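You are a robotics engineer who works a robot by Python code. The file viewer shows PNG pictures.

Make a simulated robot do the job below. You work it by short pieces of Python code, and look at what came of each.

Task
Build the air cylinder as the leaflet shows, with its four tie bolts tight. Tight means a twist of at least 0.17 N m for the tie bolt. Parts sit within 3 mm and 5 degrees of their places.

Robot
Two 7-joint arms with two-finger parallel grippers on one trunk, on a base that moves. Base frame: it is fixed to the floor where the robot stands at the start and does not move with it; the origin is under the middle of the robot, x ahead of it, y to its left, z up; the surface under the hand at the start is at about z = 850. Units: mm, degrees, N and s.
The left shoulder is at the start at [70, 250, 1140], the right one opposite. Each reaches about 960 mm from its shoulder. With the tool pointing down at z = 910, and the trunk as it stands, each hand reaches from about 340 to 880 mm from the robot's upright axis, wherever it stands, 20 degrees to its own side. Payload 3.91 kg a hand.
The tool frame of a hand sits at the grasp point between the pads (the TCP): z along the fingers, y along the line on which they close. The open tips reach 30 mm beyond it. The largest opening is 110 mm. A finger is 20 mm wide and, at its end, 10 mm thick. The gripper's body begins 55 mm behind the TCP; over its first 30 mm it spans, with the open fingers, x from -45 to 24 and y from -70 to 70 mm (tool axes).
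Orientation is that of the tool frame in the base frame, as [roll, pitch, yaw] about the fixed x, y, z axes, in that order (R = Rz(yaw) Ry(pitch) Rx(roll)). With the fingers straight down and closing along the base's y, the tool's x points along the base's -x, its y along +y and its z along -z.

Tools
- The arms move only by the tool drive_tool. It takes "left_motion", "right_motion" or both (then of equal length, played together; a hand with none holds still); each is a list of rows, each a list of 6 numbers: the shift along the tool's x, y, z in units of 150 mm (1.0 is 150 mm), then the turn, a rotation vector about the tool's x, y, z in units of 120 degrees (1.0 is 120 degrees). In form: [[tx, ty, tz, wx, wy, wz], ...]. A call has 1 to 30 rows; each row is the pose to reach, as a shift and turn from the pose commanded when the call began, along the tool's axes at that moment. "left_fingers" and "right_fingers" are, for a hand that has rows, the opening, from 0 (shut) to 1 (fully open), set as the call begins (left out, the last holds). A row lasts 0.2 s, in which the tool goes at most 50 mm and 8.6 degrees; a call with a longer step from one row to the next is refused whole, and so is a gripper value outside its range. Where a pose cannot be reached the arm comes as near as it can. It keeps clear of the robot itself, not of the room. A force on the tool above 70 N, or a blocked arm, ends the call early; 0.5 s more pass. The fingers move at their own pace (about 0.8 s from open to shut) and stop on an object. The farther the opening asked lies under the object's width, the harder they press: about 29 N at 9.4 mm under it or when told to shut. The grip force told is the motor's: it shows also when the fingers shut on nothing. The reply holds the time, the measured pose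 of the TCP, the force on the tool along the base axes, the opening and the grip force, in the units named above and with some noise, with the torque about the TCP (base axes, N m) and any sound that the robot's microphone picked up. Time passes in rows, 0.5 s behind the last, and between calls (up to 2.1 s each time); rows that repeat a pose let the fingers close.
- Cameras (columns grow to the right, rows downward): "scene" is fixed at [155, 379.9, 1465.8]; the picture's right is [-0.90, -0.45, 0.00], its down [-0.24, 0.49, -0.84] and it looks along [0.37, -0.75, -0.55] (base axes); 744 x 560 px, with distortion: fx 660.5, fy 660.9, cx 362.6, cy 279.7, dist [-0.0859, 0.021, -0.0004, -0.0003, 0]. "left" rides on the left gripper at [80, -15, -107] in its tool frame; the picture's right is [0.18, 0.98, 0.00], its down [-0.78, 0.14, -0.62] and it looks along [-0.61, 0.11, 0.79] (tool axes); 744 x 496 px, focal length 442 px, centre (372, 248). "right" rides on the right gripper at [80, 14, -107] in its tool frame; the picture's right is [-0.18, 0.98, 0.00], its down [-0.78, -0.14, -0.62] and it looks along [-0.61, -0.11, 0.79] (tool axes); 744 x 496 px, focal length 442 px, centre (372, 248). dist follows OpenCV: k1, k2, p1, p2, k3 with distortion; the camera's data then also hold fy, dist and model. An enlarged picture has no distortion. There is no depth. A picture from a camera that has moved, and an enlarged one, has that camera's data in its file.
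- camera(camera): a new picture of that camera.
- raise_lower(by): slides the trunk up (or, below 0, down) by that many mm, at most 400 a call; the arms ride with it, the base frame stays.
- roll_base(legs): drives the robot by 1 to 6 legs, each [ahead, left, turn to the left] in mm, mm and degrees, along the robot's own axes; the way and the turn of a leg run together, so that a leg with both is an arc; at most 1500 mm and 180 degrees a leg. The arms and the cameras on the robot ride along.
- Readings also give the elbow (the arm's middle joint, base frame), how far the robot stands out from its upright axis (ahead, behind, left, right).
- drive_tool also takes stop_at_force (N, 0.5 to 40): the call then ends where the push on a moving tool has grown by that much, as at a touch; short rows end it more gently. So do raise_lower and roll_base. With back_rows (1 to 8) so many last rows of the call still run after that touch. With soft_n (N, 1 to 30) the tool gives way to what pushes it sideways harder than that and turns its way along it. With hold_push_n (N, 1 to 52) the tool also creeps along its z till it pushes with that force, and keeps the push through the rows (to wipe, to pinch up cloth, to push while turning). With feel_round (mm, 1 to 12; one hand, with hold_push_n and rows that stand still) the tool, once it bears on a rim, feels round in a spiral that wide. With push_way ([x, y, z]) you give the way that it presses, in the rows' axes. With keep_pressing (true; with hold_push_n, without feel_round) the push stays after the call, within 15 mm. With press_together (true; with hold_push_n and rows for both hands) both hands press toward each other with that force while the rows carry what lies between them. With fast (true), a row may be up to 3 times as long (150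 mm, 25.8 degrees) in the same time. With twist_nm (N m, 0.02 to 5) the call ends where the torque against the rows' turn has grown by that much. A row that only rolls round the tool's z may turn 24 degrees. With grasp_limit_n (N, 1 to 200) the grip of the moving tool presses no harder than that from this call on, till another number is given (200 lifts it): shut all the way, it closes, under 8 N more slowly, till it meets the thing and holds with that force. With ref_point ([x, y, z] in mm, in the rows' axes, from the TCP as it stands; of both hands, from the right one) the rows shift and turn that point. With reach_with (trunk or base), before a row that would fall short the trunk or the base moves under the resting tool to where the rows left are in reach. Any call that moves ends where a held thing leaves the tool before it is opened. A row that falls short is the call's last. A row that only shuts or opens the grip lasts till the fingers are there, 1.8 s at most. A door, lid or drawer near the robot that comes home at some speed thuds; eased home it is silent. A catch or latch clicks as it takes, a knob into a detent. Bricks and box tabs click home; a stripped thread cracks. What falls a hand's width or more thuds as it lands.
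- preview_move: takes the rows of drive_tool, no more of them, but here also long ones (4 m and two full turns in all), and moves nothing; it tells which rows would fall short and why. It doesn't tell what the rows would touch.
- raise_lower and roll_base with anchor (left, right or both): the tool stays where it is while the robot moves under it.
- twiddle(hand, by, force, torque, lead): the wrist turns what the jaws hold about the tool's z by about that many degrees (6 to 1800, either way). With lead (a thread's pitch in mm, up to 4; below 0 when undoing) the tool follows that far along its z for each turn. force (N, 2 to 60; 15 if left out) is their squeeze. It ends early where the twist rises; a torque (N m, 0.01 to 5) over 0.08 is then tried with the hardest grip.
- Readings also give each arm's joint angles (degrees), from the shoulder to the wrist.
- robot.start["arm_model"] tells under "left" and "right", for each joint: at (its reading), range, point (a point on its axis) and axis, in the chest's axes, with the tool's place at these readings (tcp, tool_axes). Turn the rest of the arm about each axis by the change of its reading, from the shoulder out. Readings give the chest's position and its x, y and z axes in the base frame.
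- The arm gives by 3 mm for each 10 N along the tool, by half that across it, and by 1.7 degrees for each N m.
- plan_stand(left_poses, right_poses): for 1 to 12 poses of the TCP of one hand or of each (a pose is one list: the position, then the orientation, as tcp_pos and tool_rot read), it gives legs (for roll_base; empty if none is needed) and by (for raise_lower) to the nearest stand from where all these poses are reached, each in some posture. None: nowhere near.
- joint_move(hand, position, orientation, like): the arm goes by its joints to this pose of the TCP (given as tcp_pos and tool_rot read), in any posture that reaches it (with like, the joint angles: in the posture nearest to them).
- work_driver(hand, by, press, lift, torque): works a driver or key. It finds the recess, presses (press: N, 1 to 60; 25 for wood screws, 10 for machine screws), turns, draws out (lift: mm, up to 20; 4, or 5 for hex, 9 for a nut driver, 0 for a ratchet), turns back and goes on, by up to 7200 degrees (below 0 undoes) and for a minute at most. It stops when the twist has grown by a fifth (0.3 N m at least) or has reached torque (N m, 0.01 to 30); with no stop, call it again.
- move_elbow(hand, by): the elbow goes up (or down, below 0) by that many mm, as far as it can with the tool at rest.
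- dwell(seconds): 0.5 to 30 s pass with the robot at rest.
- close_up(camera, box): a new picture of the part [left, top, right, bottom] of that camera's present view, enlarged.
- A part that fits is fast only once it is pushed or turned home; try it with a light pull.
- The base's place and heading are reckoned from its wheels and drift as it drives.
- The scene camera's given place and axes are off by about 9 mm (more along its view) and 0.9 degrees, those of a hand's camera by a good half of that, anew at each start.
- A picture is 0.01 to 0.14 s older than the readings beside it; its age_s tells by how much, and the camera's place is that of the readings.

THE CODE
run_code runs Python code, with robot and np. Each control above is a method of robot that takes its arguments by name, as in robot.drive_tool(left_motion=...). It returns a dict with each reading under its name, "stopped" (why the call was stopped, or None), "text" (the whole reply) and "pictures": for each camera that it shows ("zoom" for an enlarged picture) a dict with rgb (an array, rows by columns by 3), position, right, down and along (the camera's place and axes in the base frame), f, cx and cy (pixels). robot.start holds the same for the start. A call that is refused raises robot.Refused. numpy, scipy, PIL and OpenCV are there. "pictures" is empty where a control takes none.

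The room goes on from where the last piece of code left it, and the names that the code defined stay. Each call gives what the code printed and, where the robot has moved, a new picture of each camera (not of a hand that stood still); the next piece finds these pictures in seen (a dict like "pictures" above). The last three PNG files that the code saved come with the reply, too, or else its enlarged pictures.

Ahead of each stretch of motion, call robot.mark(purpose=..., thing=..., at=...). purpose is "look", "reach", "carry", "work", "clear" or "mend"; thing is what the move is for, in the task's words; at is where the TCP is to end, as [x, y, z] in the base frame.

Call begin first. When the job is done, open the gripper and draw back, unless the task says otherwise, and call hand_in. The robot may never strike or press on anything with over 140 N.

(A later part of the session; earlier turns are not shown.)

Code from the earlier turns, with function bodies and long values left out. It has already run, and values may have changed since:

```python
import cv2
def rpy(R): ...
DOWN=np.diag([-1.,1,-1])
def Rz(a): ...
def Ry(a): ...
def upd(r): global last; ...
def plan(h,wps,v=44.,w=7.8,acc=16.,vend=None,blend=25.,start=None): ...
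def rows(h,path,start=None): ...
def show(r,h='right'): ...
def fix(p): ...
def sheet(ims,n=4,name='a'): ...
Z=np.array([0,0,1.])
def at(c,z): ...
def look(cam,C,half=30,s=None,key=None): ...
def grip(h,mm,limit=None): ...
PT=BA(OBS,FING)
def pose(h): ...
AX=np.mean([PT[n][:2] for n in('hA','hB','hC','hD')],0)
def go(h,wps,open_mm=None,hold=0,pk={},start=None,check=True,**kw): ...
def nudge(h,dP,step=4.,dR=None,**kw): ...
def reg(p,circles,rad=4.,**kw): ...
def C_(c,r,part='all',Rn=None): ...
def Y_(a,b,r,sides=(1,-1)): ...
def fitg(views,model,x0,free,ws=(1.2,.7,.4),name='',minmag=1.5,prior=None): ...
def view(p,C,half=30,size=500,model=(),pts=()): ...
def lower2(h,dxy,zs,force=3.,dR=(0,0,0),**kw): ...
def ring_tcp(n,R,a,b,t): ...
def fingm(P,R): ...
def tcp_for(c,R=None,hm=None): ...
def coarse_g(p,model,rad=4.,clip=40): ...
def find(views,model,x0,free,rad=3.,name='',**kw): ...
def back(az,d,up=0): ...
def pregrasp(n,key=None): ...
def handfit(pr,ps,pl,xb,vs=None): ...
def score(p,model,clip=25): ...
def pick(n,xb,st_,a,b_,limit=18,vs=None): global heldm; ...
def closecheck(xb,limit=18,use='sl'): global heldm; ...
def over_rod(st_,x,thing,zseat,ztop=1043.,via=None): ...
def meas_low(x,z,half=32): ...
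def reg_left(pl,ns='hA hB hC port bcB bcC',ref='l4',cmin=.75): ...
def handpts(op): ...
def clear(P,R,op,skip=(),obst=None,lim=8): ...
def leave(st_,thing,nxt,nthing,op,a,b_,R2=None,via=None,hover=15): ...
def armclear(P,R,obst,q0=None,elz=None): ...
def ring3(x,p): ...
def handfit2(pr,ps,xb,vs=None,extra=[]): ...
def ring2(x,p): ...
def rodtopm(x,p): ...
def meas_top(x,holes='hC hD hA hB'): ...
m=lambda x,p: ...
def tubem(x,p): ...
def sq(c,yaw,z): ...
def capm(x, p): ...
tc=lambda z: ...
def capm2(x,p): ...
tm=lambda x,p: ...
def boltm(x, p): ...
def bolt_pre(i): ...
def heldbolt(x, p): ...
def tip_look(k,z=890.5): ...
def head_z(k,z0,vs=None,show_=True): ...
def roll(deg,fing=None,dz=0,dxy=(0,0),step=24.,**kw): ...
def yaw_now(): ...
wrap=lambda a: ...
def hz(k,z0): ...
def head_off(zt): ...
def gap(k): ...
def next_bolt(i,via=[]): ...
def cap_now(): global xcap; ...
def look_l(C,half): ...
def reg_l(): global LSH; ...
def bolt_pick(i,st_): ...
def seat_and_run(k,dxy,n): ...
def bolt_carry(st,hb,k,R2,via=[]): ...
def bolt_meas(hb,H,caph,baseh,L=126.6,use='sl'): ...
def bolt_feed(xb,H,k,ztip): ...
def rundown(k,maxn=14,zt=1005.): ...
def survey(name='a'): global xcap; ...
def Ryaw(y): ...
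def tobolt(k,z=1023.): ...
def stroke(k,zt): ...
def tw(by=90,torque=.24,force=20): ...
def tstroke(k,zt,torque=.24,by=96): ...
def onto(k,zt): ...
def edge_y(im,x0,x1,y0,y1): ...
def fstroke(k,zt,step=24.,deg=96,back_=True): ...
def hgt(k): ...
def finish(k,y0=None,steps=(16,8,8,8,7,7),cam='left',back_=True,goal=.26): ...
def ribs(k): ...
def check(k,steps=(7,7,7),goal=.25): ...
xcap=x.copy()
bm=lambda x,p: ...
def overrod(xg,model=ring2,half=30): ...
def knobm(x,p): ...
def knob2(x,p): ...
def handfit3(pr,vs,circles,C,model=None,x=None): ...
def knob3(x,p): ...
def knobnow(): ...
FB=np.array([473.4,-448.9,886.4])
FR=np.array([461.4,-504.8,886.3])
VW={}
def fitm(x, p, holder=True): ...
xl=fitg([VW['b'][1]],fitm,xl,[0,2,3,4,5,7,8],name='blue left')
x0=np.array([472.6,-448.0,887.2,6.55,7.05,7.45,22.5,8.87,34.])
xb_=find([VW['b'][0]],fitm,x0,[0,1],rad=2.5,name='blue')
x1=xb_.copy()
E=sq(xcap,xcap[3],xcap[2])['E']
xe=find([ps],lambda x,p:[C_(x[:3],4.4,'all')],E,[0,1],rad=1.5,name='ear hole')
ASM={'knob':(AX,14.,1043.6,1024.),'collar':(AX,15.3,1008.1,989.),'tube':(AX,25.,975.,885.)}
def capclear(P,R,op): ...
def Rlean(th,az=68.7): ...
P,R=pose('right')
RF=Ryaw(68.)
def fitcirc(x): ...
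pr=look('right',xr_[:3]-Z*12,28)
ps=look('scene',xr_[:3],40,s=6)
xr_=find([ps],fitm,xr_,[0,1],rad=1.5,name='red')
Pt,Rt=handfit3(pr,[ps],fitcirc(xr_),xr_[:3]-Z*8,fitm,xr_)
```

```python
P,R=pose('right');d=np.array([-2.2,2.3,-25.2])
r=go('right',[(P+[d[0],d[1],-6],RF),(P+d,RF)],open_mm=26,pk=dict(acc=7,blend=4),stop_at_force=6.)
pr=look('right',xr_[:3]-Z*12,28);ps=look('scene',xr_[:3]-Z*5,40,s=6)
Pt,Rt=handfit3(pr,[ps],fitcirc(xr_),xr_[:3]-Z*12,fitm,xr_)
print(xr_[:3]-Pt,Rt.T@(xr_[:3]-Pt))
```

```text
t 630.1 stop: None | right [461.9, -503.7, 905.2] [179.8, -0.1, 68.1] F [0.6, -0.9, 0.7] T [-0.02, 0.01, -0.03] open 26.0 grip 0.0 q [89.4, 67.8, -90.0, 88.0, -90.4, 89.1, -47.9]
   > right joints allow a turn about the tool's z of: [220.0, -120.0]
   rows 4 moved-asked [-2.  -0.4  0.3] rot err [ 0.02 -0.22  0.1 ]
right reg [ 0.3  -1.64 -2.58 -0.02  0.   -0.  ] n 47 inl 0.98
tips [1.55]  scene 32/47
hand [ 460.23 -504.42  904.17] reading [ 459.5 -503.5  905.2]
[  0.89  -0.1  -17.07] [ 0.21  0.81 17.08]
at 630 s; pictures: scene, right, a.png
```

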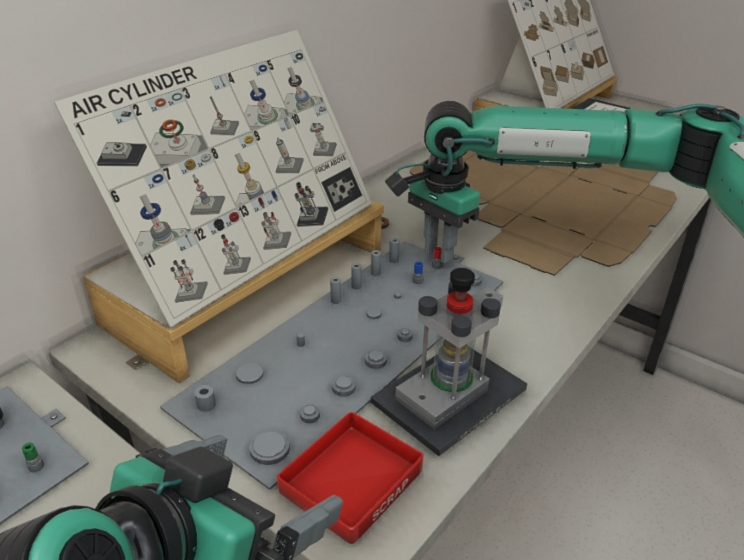

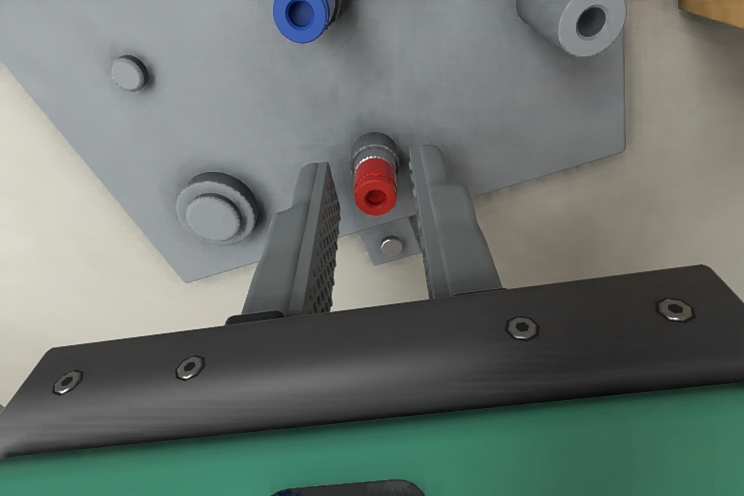

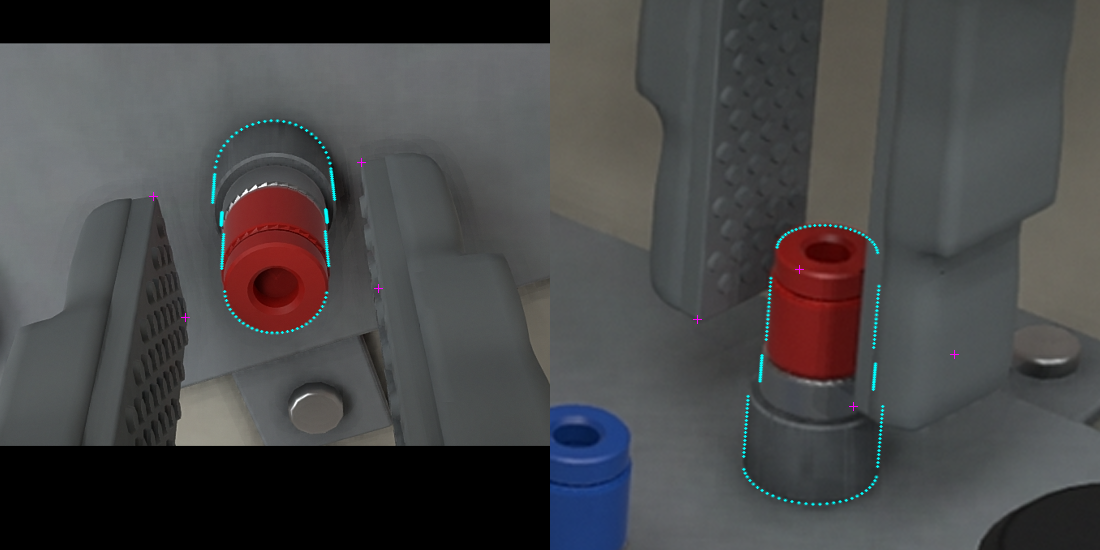

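```python
P,R=pose('right')
r=upd(robot.drive_tool(right_motion=[[0,.75/150,1./150,0,0,0]]*2,right_fingers=0.,grasp_limit_n=200));show(r,'right')
pr=look('right',xr_[:3]-Z*12,28);ps=look('scene',xr_[:3]-Z*5,40,s=6)
Pt,Rt=handfit3(pr,[ps],fitcirc(xr_),xr_[:3]-Z*12,fitm,xr_)
offr=Rt.T@(xr_[:3]-Pt);print(offr)
assert 11<r['right_opening']<16
tgt=at(xe,988.7+5+34.5)-RF@offr
robot.mark(purpose='carry',thing='red fitting',at=[float(tgt[0]+2.4),float(tgt[1]),1028.])
P,R=pose('right')
r=go('right',[(at(P,945),R),(at(P+[-20,30,0],1020),RF),(at(tgt+[20,-45,0],1068),RF),(at(tgt,1066),RF),(tgt,RF)],pk=dict(blend=18,acc=12))
P,R=pose('right');xg=xr_.copy();xg[:3]=P+R@offr;C=xg[:3]-Z*28
pr=look('right',C,28);ps=look('scene',C,34,s=6);pl=look_l(C,34)
sheet([view(p,C,24,620,fitm(xg,p,False)+[C_(xe,4.4,'all')]) for p in(pr,ps,pl)],3)
```

```text
t 630.6 stop: None | right [464.2, -504.0, 903.6] [-179.8, 0.3, 68.2] F [-1.0, -0.1, 0.9] T [0.02, 0.03, 0.0] open 12.7 grip 28.9 q [89.4, 67.4, -90.0, 87.4, -90.3, 89.6, -48.0]
   > right joints allow a turn about the tool's z of: [220.0, -120.0]
right reg [-1.15 -1.85 -1.69 -0.02  0.01 -0.  ] n 45 inl 0.96
tips [1.24]  scene 39/44
hand [ 461.   -505.07  903.15] reading [ 461.8 -503.8  903.6]
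[ 0.65 -0.04 16.05]
t 634.1 stop: None | right [313.9, -275.0, 1042.8] [179.9, -0.2, 67.8] F [0.5, 0.6, -0.1] T [0.0, 0.01, 0.01] open 12.7 grip 29.0 q [101.0, 61.5, -80.7, 124.0, -75.1, 102.3, -3.0]
   > right joints allow a turn about the tool's z of: [180.0, -170.0]
   rows 13 moved-asked [-0.29  0.98 -1.45] rot err [ 0.15 -0.17 -0.2 ]
at 634 s; pictures: scene, right, a.png
```

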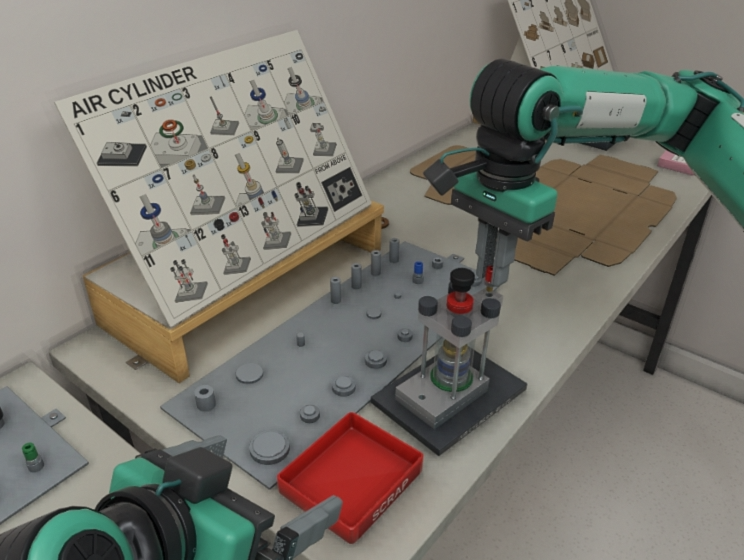

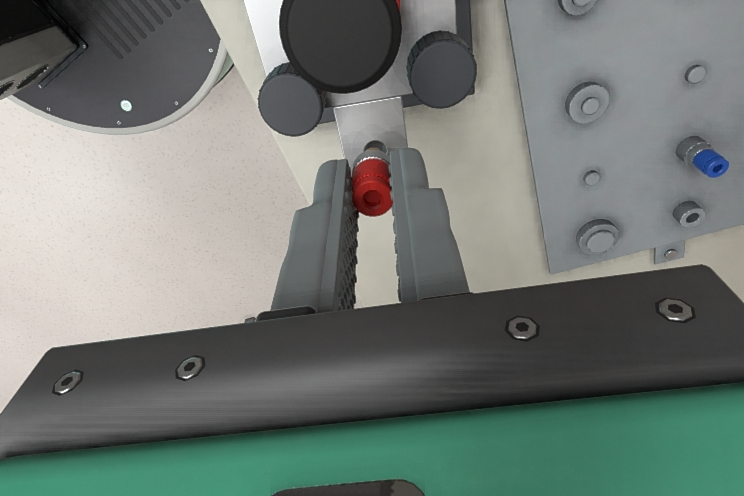

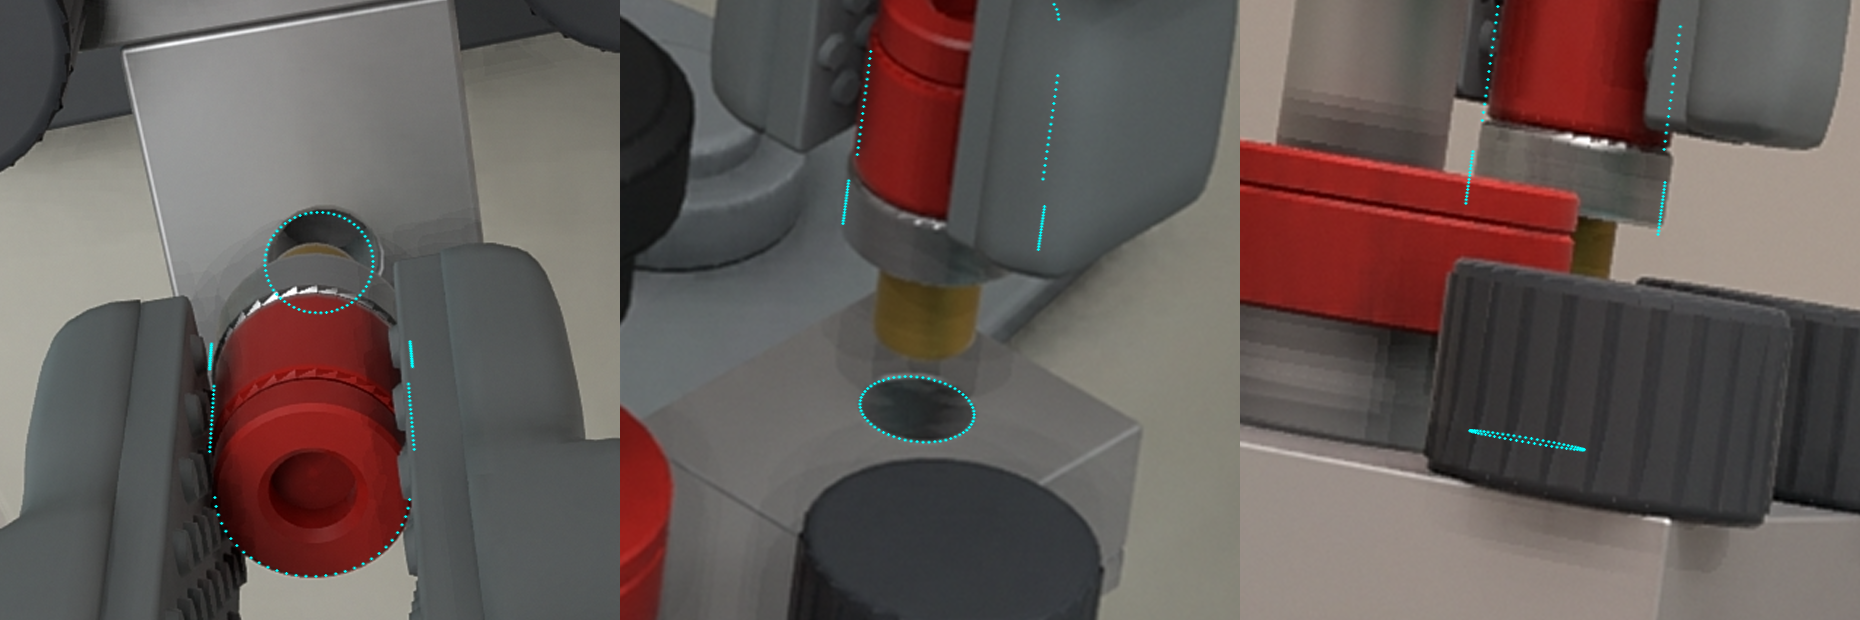

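```python
def stemm(x,p):
    # x: stem's foot centre, stem length
    b=x[:3];L=x[3];c=b+Z*L
    if p['cam']=='right': return [C_(b+Z*.5,3.95,'near'),C_(c+Z*.1,7.45,'near'),C_(c+Z*(x[4]-.3),6.55,'far')]
    if p['cam']=='scene': return [Y_(b+Z*1,b+Z*3.5,4.),C_(b+Z*.5,3.95,'near'),C_(c+Z*.1,7.45,'near'),Y_(c+Z*.5,c+Z*5,7.45),Y_(c+Z*8,c+Z*17,7.05)]
    return [Y_(b+Z*(L-4),b+Z*(L-.7),4.),C_(c+Z*.1,7.45,'near'),Y_(c+Z*.7,c+Z*5.3,7.45),Y_(c+Z*8,c+Z*15,7.05)]
hm=lambda x,p:[C_(x[:3],x[3],'near')]
pr=look('right',C,42)
reg(pr,[(xe,4.4,'near'),(at(PT['hC'],1002.6),11.1,'far'),(at(PT['hD'],1002.7),11.1,'far')],sp=2)
prz=look('right',C,20);prz['d']=pr['d'].copy();fix(prz)
xh=fitg([ps,prz],lambda x,p:[C_(x[:3],x[3],'near')] if p['cam']=='right' else [C_(x[:3],x[3],'all')],list(xe)+[4.4],[0,1,3],name='hole')
x0=np.array(list(xg[:3]-Z*31.5)+[9.,22.5])
xs=find([ps,pl,prz],stemm,x0,[0,1,2,3,4],rad=2,name='stem')
xs2=fitg([ps,prz],stemm,xs,[0,1,2],name='stem s+r')
xs3=fitg([ps,pl],stemm,xs,[0,1,2],name='stem s+l')
print('offset',xh[:3]-xs[:3],xh[:3]-xs2[:3],xh[:3]-xs3[:3])
sheet([view(p,xs[:3]+Z*3,15,620,stemm(xs,p)+[C_(xh[:3],xh[3],'all')]) for p in(prz,ps,pl)],3)
```

```text
right reg [-0.16  0.57  2.2   0.03 -0.03 -0.03] n 69 inl 0.97
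hole [ 312.   -275.25  988.63    4.33]  scene 58/60 right 23/28
stem [ 311.64 -272.95  997.23    9.83   23.62]  scene 101/131 left 76/92 right 39/55
stem s+r [ 311.85 -273.83  996.54    9.83   23.62]  scene 100/131 right 48/60
stem s+l [ 311.6  -272.7   997.37    9.83   23.62]  scene 100/130 left 77/86
offset [ 0.36 -2.29 -8.59] [ 0.15 -1.42 -7.91] [ 0.39 -2.55 -8.74]
at 634 s; pictures: a.png
```

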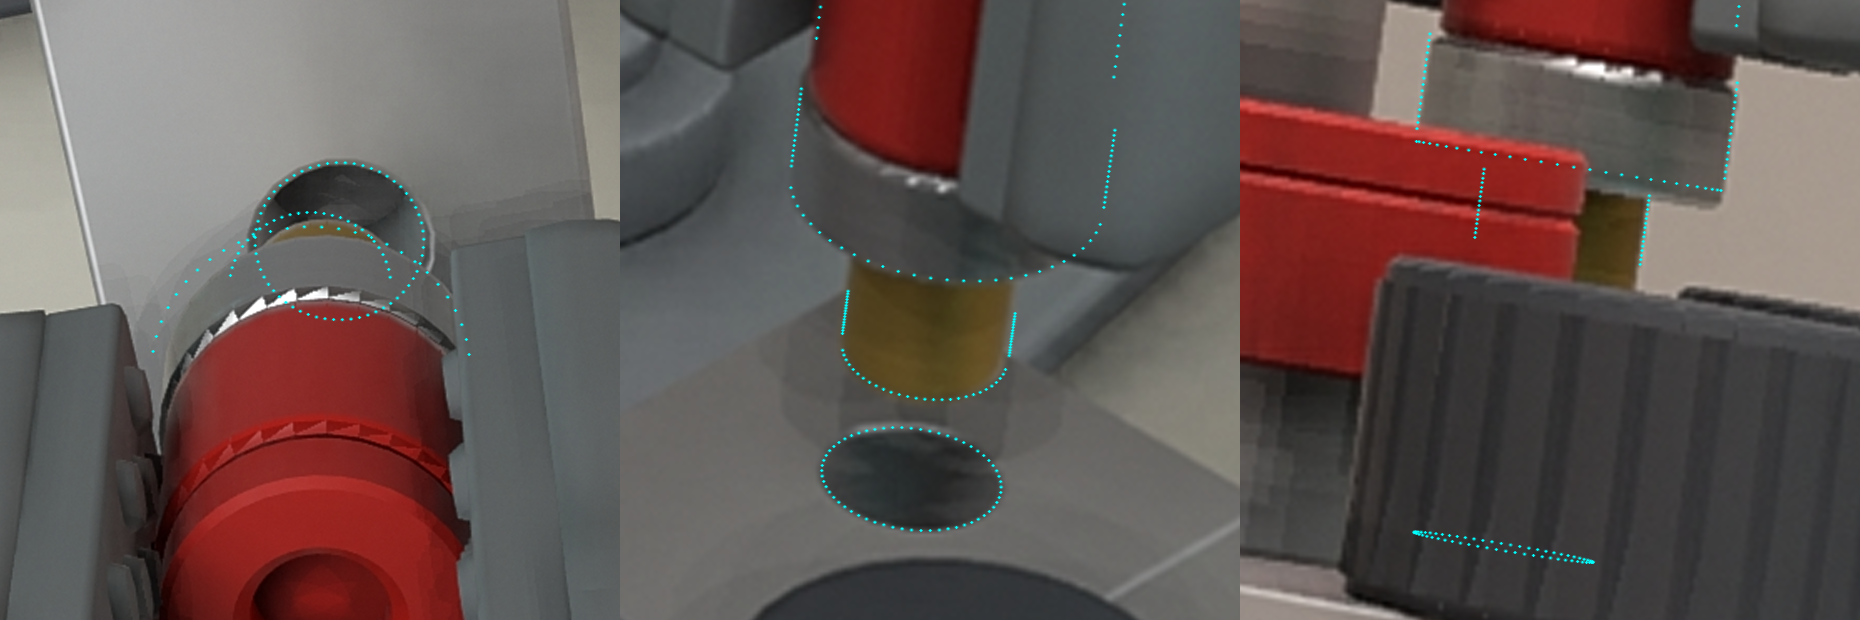

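```python
xs=fitg([ps,pl,prz],stemm,xs2,[0,1,2,3,4],name='stem',ws=(.7,.4))
xs2=fitg([ps,prz],stemm,xs,[0,1,2],name='stem s+r',ws=(.5,.4))
xs3=fitg([ps,pl],stemm,xs,[0,1,2],name='stem s+l',ws=(.5,.4))
print('offset',xh[:3]-xs[:3],xh[:3]-xs2[:3],xh[:3]-xs3[:3])
sheet([view(p,xs[:3]+Z*3,15,620,stemm(xs,p)+[C_(xh[:3],xh[3],'all')]) for p in(prz,ps,pl)],3,'b')
```

```text
stem [ 311.68 -273.51  996.81    9.58   23.2 ]  scene 97/132 left 65/80 right 45/62
stem s+r [ 311.83 -273.76  996.69    9.58   23.2 ]  scene 101/131 right 53/64
stem s+l [ 311.63 -273.07  997.13    9.58   23.2 ]  scene 100/131 left 63/78
offset [ 0.32 -1.73 -8.17] [ 0.16 -1.49 -8.06] [ 0.36 -2.18 -8.5 ]
at 634 s; pictures: b.png
```

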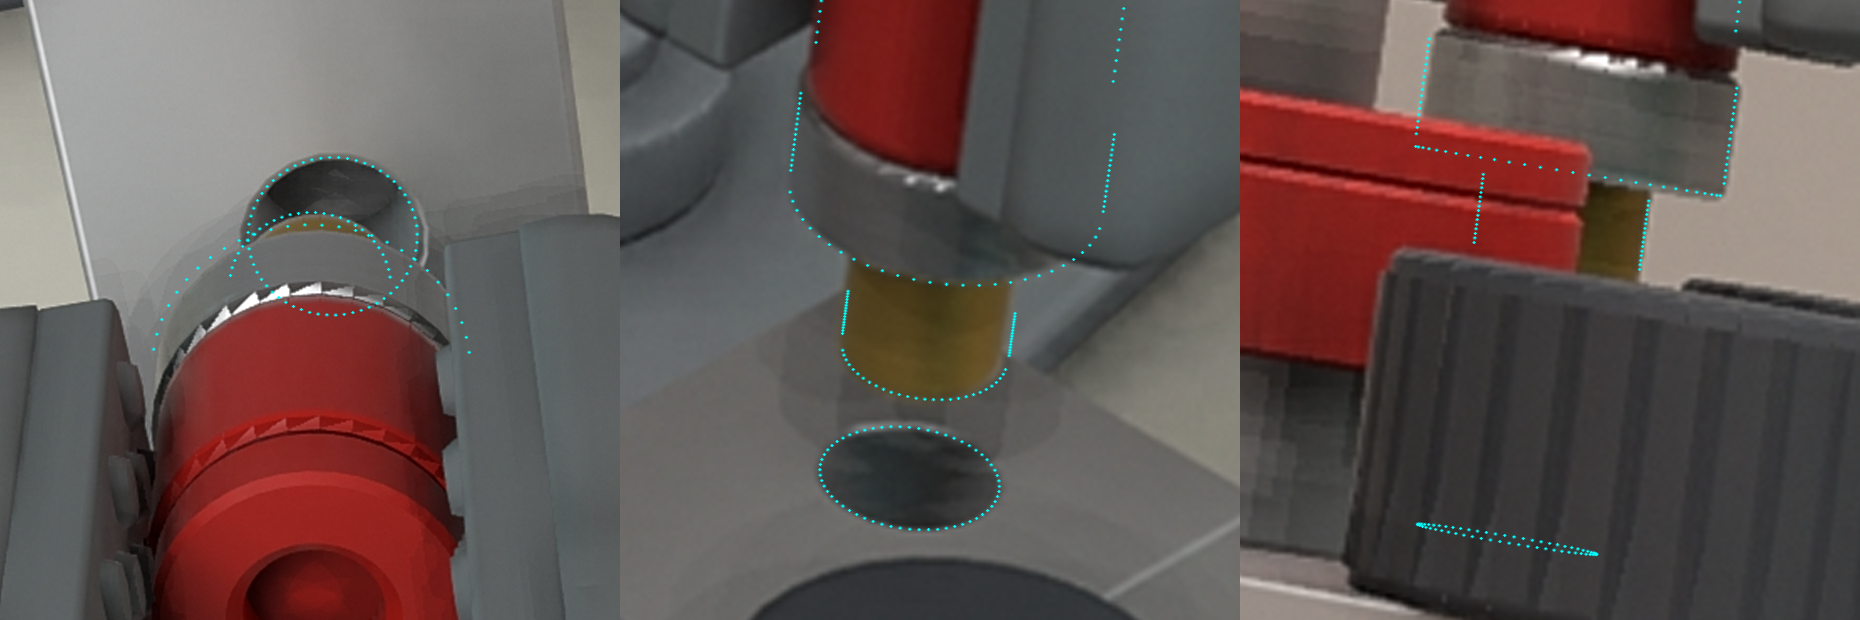

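```python
r=lower2('right',[0.25,-1.4],[2,5,7,9,11,14,16,18,20],force=6.,soft_n=2)
def stemnow(xs,hole):
    P,R=pose('right');C=hole[:3]+Z*8
    pr=look('right',C,22);ps=look('scene',C,30,s=6);pl=look_l(C,30)
    sheet([view(p,C,20,620,[C_(hole[:3],4.4,'all')]) for p in(pr,ps,pl)],3);return pr,ps,pl
pr,ps,pl=stemnow(xs,xh)
```

```text
t 636.1 stop: stopped in row 8 (right hand): the force on the tool changed by as much as was asked; the commanded pose now lies on the row's line, as far along as the tool got | right [314.4, -275.4, 1031.7] [179.9, -0.1, 67.8] F [0.8, -0.5, -2.8] T [-0.02, -0.06, 0.0] open 12.7 grip 28.9 q [99.6, 62.0, -81.1, 124.7, -76.5, 101.4, -3.2]
   > right joints allow a turn about the tool's z of: [170.0, -170.0]
   > stopped in row 8 (right hand): the force on the tool changed by as much as was asked; the commanded pose now lies on the row's line, as far along as the tool got
   moved [  0.5  -0.4 -11.1] asked [0.25, -1.4] -20
at 636 s; pictures: scene, right, a.png
```

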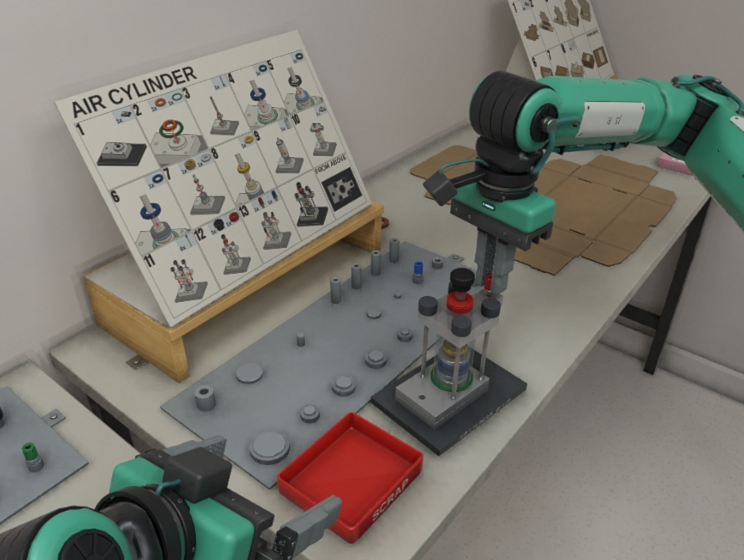

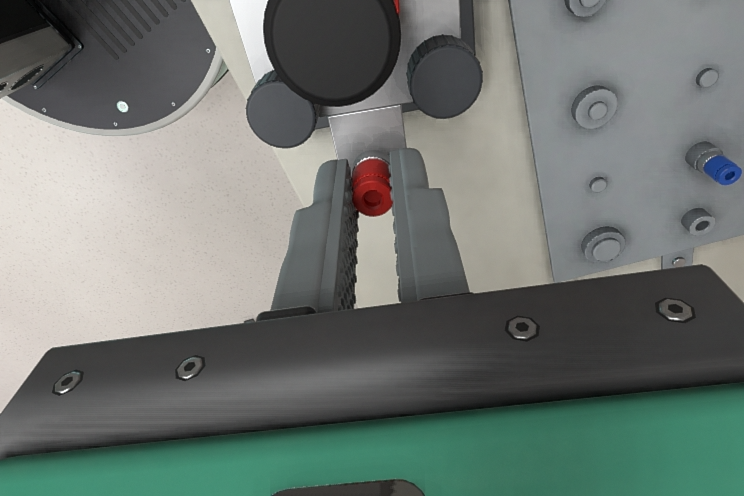

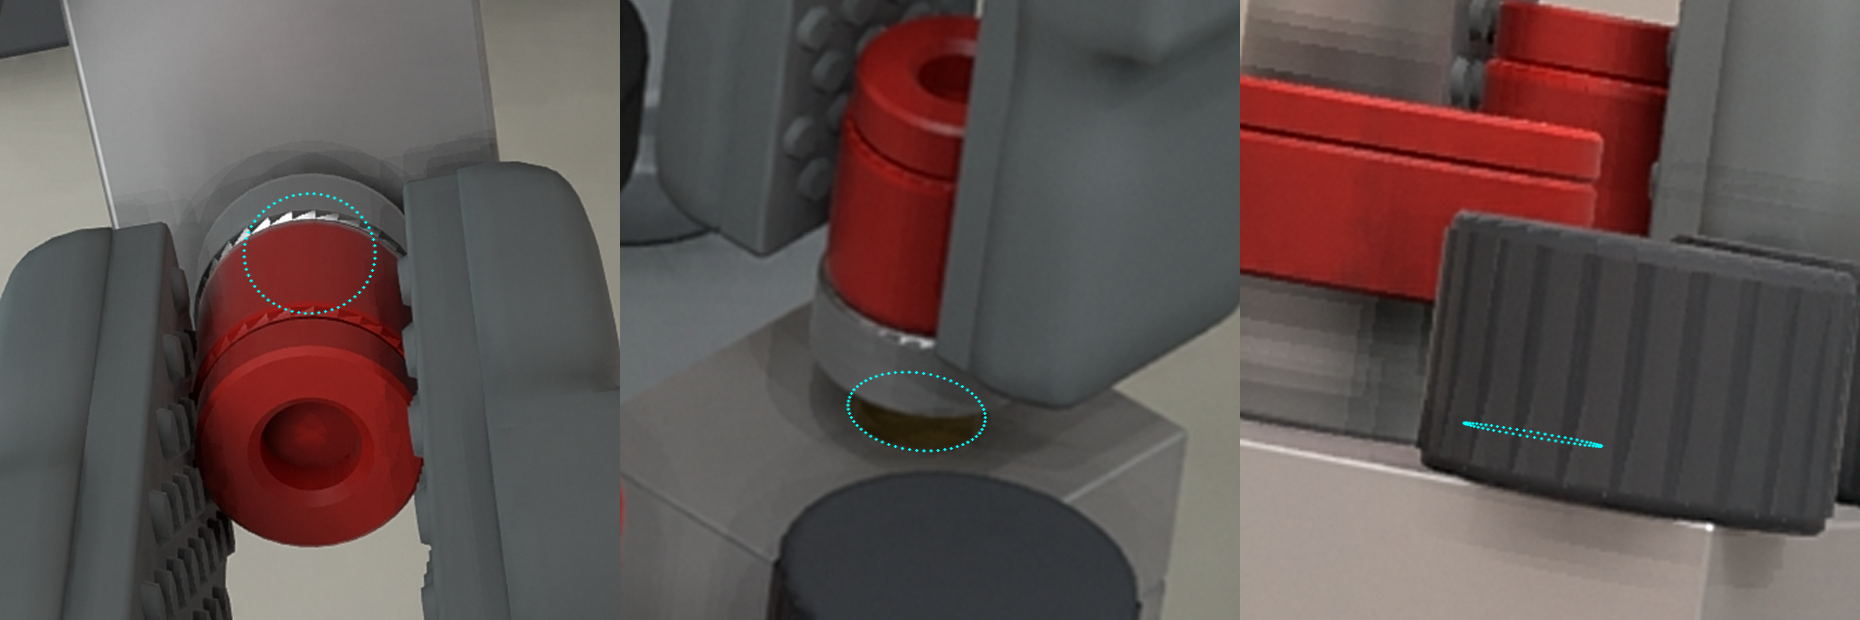

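```python
robot.mark(purpose='work',thing='red fitting',at=[314.4,-275.4,1027.])
r=lower2('right',[0,0],[1.5,3,4.5,6,7.5,9,10.5,12],force=22.,soft_n=3)
pr,ps,pl=stemnow(xs,xh)
```

```text
t 638.1 stop: None | right [313.7, -276.0, 1025.4] [179.5, -0.2, 67.6] F [1.1, -2.8, 16.4] T [-0.09, -0.03, -0.02] open 12.7 grip 29.0 q [98.9, 62.2, -81.2, 124.9, -77.5, 100.9, -3.3]
   > right joints allow a turn about the tool's z of: [170.0, -170.0]
   > heard: snap
   moved [-0.7 -0.6 -6.3] asked [0, 0] -12
at 638 s; pictures: scene, right, a.png
```

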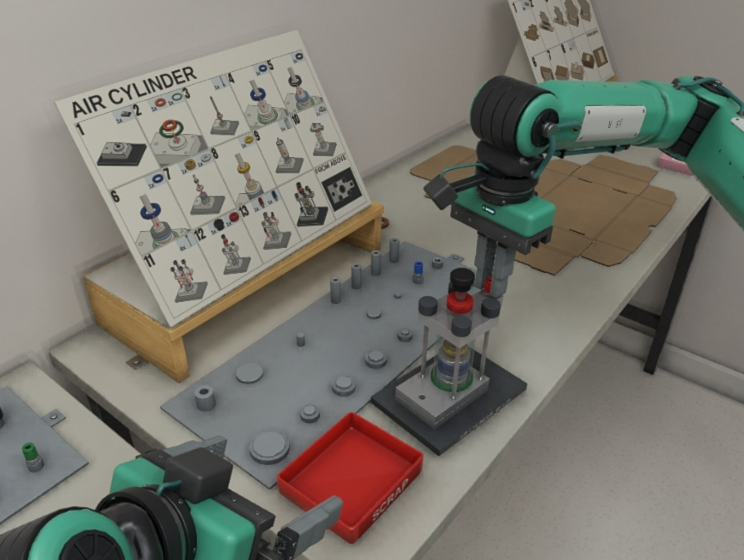

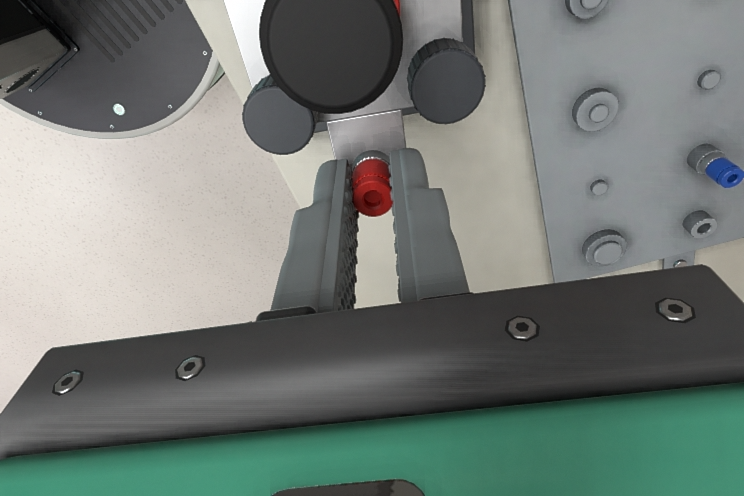

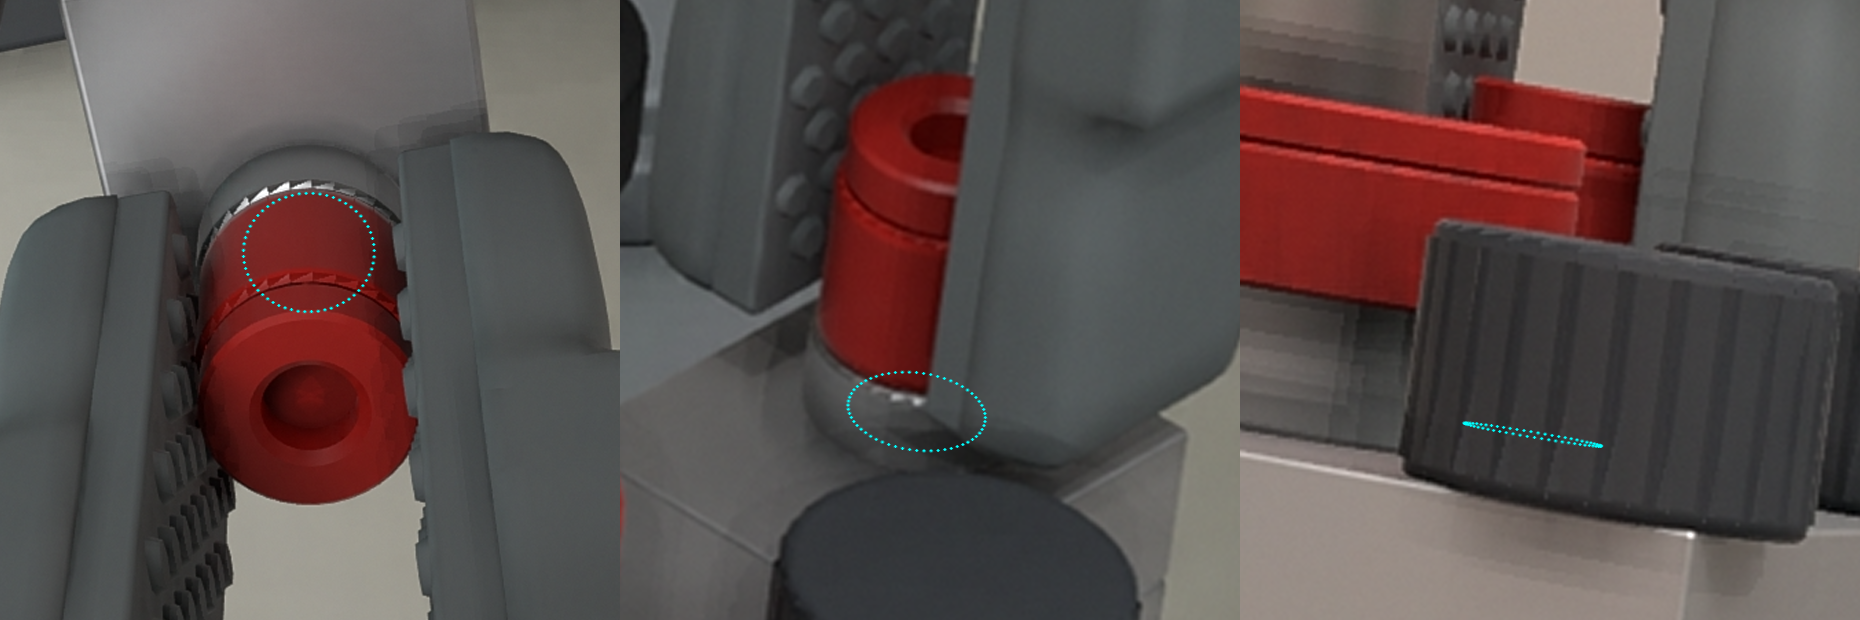

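```python
ASM['redfit']=(xh[:2],7.5,1011.5,989.)
RL=Rlean(25.)
Pp=xb_[:3]-Z*8.5-RL@np.array([0,0,23.5])
Ph=Pp-RL@np.array([0,0,28.])
P,R=pose('right')
wps=[(at(P,1066),R),(at(P+[50,-70,0],1060),Rlean(6)),(at(Ph,1000),RL),(Ph,RL)]
path=plan('right',wps,start=(P,R),blend=20)
for q in path[2:]: print(q[0],capclear(q[0],q[1],26),clear(q[0],q[1],26,obst=ASM,lim=25),clear(q[0],q[1],26,skip=('red','knob','redfit'),lim=15))
print(robot.preview_move(right_motion=rows('right',path,(P,R)))['text'])
```

```text
[ 339.54 -315.34 1062.61] {'cap': 57.1, 'ear': 42.8, 'base': 150.0} {} {}
[ 365.83 -347.61 1057.02] {'cap': 72.7, 'ear': 58.3, 'base': 151.0} {} {}
[ 397.74 -370.95 1041.73] {'cap': 94.4, 'ear': 87.4, 'base': 150.2} {} {}
[ 430.24 -393.38 1025.44] {'cap': 110.0, 'ear': 112.7, 'base': 160.6} {} {}
[ 462.73 -415.81 1009.15] {'cap': 124.6, 'ear': 131.6, 'base': 181.3} {} {}
[ 480.91 -428.36  981.22] {'cap': 132.5, 'ear': 141.4, 'base': 181.7} {} {}
[ 480.99 -428.42  950.23] {'cap': 126.8, 'ear': 137.7, 'base': 159.9} {} {}
[ 480.99 -428.42  931.59] {'cap': 123.8, 'ear': 136.8, 'base': 148.4} {} {}
[ 480.99 -428.42  925.37] {'cap': 123.0, 'ear': 136.7, 'base': 144.9} {} {'bluefit': 12.8}
every row is in reach
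at 638 s; pictures: scene
```

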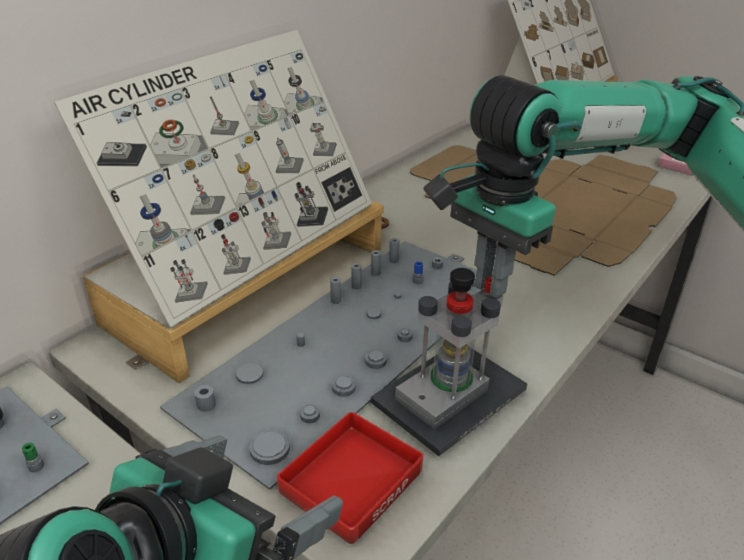

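```python
p=seen['scene']
def ground(u,v,z):
    K=np.array([[660.5,0,362.6],[0,660.9,279.7],[0,0,1]]);n=cv2.undistortPoints(np.array([[[u,v]]],float),K,np.array([-0.0859,0.021,-0.0004,-0.0003,0]))[0,0]
    d=np.array(p['right'])*n[0]+np.array(p['down'])*n[1]+np.array(p['along']);o=np.array(p['position']);return o+d*(z-o[2])/d[2]
a,b=ground(188,378,850),ground(381,246,850);print(a,b,ground(419,264,887))
X=Pp+handpts(26)@RL.T;n=np.array([-(b-a)[1],(b-a)[0]]);n/=np.linalg.norm(n)
dist=((X[:,:2]-a[:2])@n);print('distance to stand front',np.abs(dist).min(),np.sign(dist[[0,-1]]))
assert np.abs(dist).min()>20
robot.mark(purpose='clear',thing='red fitting',at=[314.,-276.,1066.])
r=nudge('right',[0,0,4.5],step=2.5)
r=grip('right',26)
robot.mark(purpose='reach',thing='blue fitting',at=[float(Pp[0]+2.4),float(Pp[1]),float(Pp[2])])
P,R=pose('right')
r=go('right',[(at(P,1066),R)]+wps[1:],pk=dict(blend=20))
pr=look('right',xb_[:3]-Z*12,28);ps=look('scene',xb_[:3],40,s=6)
xb_=find([ps],fitm,xb_,[0,1],rad=1.5,name='blue')
Pt,Rt=handfit3(pr,[ps],fitcirc(xb_),xb_[:3]-Z*8,fitm,xb_)
print(Pp-Pt,Rt.T@(xb_[:3]-Z*8.5-Pt))
```

```text
[ 680.55 -128.69  850.  ] [ 594.24 -577.78  850.  ] [ 486.27 -494.91  887.  ]
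distance to stand front 68.98280673524745 [-1. -1.]
t 638.7 stop: None | right [313.8, -276.0, 1025.4] [179.7, -0.1, 67.6] F [-0.5, -2.1, 7.0] T [-0.03, 0.01, -0.02] open 12.7 grip 28.4 q [98.9, 62.1, -81.2, 124.8, -77.3, 101.0, -3.3]
   > right joints allow a turn about the tool's z of: [170.0, -170.0]
   moved [0.1 0.  0. ] asked [0.  0.  4.5]
t 639.7 stop: None | right [313.5, -275.8, 1025.8] [179.9, -0.2, 67.6] F [-0.3, 0.3, -0.3] T [-0.01, 0.0, -0.02] open 25.9 grip 0.1 q [98.9, 62.1, -81.1, 124.9, -77.1, 101.1, -3.2]
   > right joints allow a turn about the tool's z of: [170.0, -170.0]
t 642.3 stop: None | right [484.3, -428.3, 924.1] [179.6, 24.9, 68.8] F [0.8, -1.1, 0.5] T [0.01, -0.03, -0.02] open 25.9 grip 0.2 q [105.0, 49.9, -113.8, 87.5, -93.9, 98.9, -33.9]
   > right joints allow a turn about the tool's z of: [200.0, -130.0]
   rows 11 moved-asked [ 0.91  0.32 -1.27] rot err [-0.04 -0.37  0.27]
blue [ 472.96 -448.22  887.2     6.55    7.05    7.45   22.5     8.87   34.  ]  scene 80/116
right reg [-0.05 -1.81 -1.1  -0.01  0.    0.  ] n 45 inl 1.0
tips [0.82]  scene 23/44
hand [ 482.3  -429.02  923.83] reading [ 481.9 -428.1  924.1]
[ -5.6  -10.42 -23.83] [-0.29 -2.11 49.88]
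at 642 s; pictures: scene, right, a.png
```

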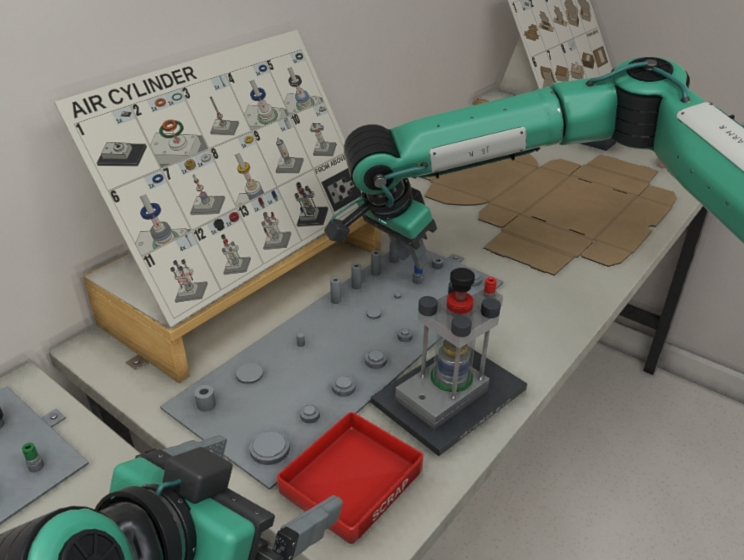

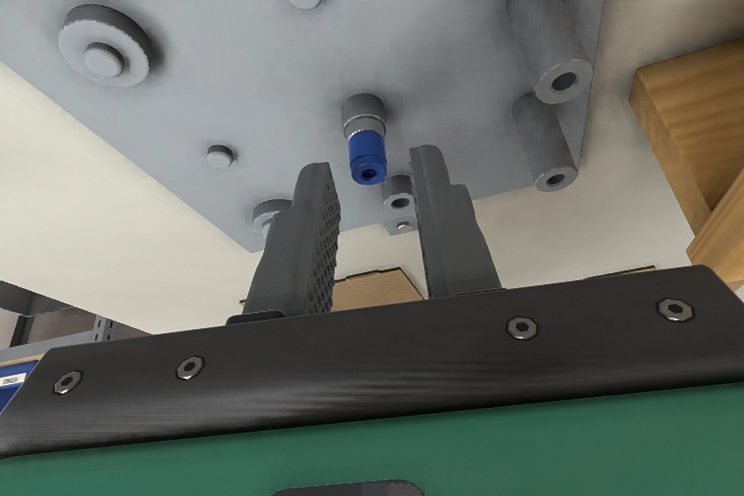

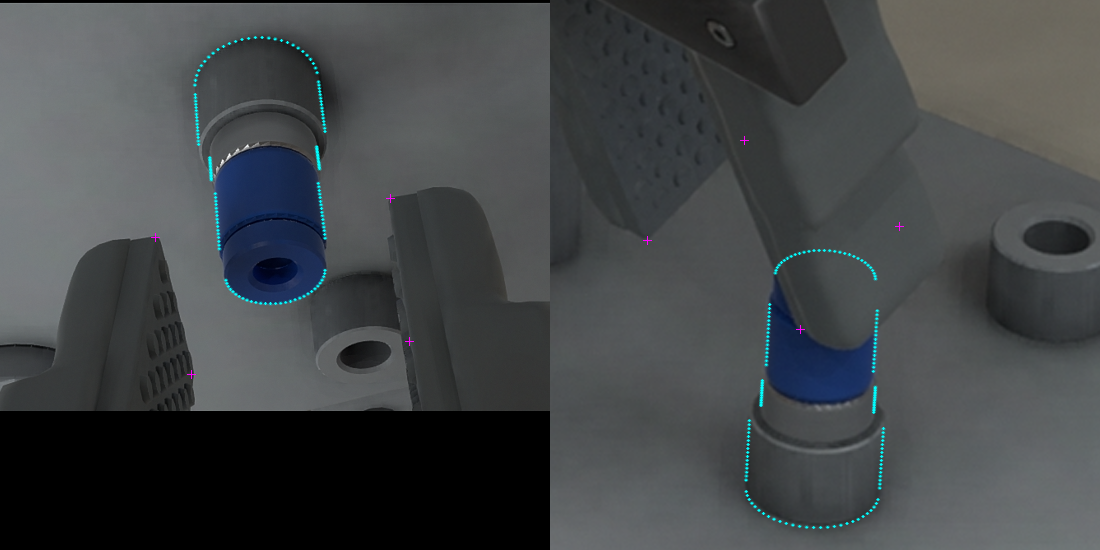

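```python
P,R=pose('right');o=Rt.T@(xb_[:3]-Z*8.3-Pt)
w1=P+Rt@np.array([o[0],o[1],7.]);w2=P+Rt@np.array([o[0],o[1],o[2]-23.5])
r=go('right',[(w1,RL),(w2,RL)],pk=dict(acc=7,blend=4),stop_at_force=6.)
pr=look('right',xb_[:3]-Z*12,28);ps=look('scene',xb_[:3]-Z*5,40,s=6)
Pt,Rt=handfit3(pr,[ps],fitcirc(xb_),xb_[:3]-Z*12,fitm,xb_)
o=Rt.T@(xb_[:3]-Z*8.3-Pt);print(o)
```

```text
t 643.8 stop: None | right [479.8, -438.5, 901.2] [-179.9, 25.3, 68.5] F [-0.3, 0.1, -0.8] T [0.0, -0.01, 0.02] open 25.9 grip 0.1 q [103.2, 50.9, -114.5, 87.8, -95.1, 97.3, -33.6]
   > right joints allow a turn about the tool's z of: [200.0, -130.0]
   rows 4 moved-asked [ 1.41 -0.28  0.72] rot err [-0.25  0.19 -0.24]
right reg [-1.58 -1.83 -1.04 -0.01  0.01 -0.  ] n 44 inl 1.0
tips [1.1]  scene 30/46
hand [ 476.5  -438.82  901.26] reading [ 477.4 -438.3  901.2]
[ 0.48  0.21 24.51]
at 644 s; pictures: scene, right, a.png
```

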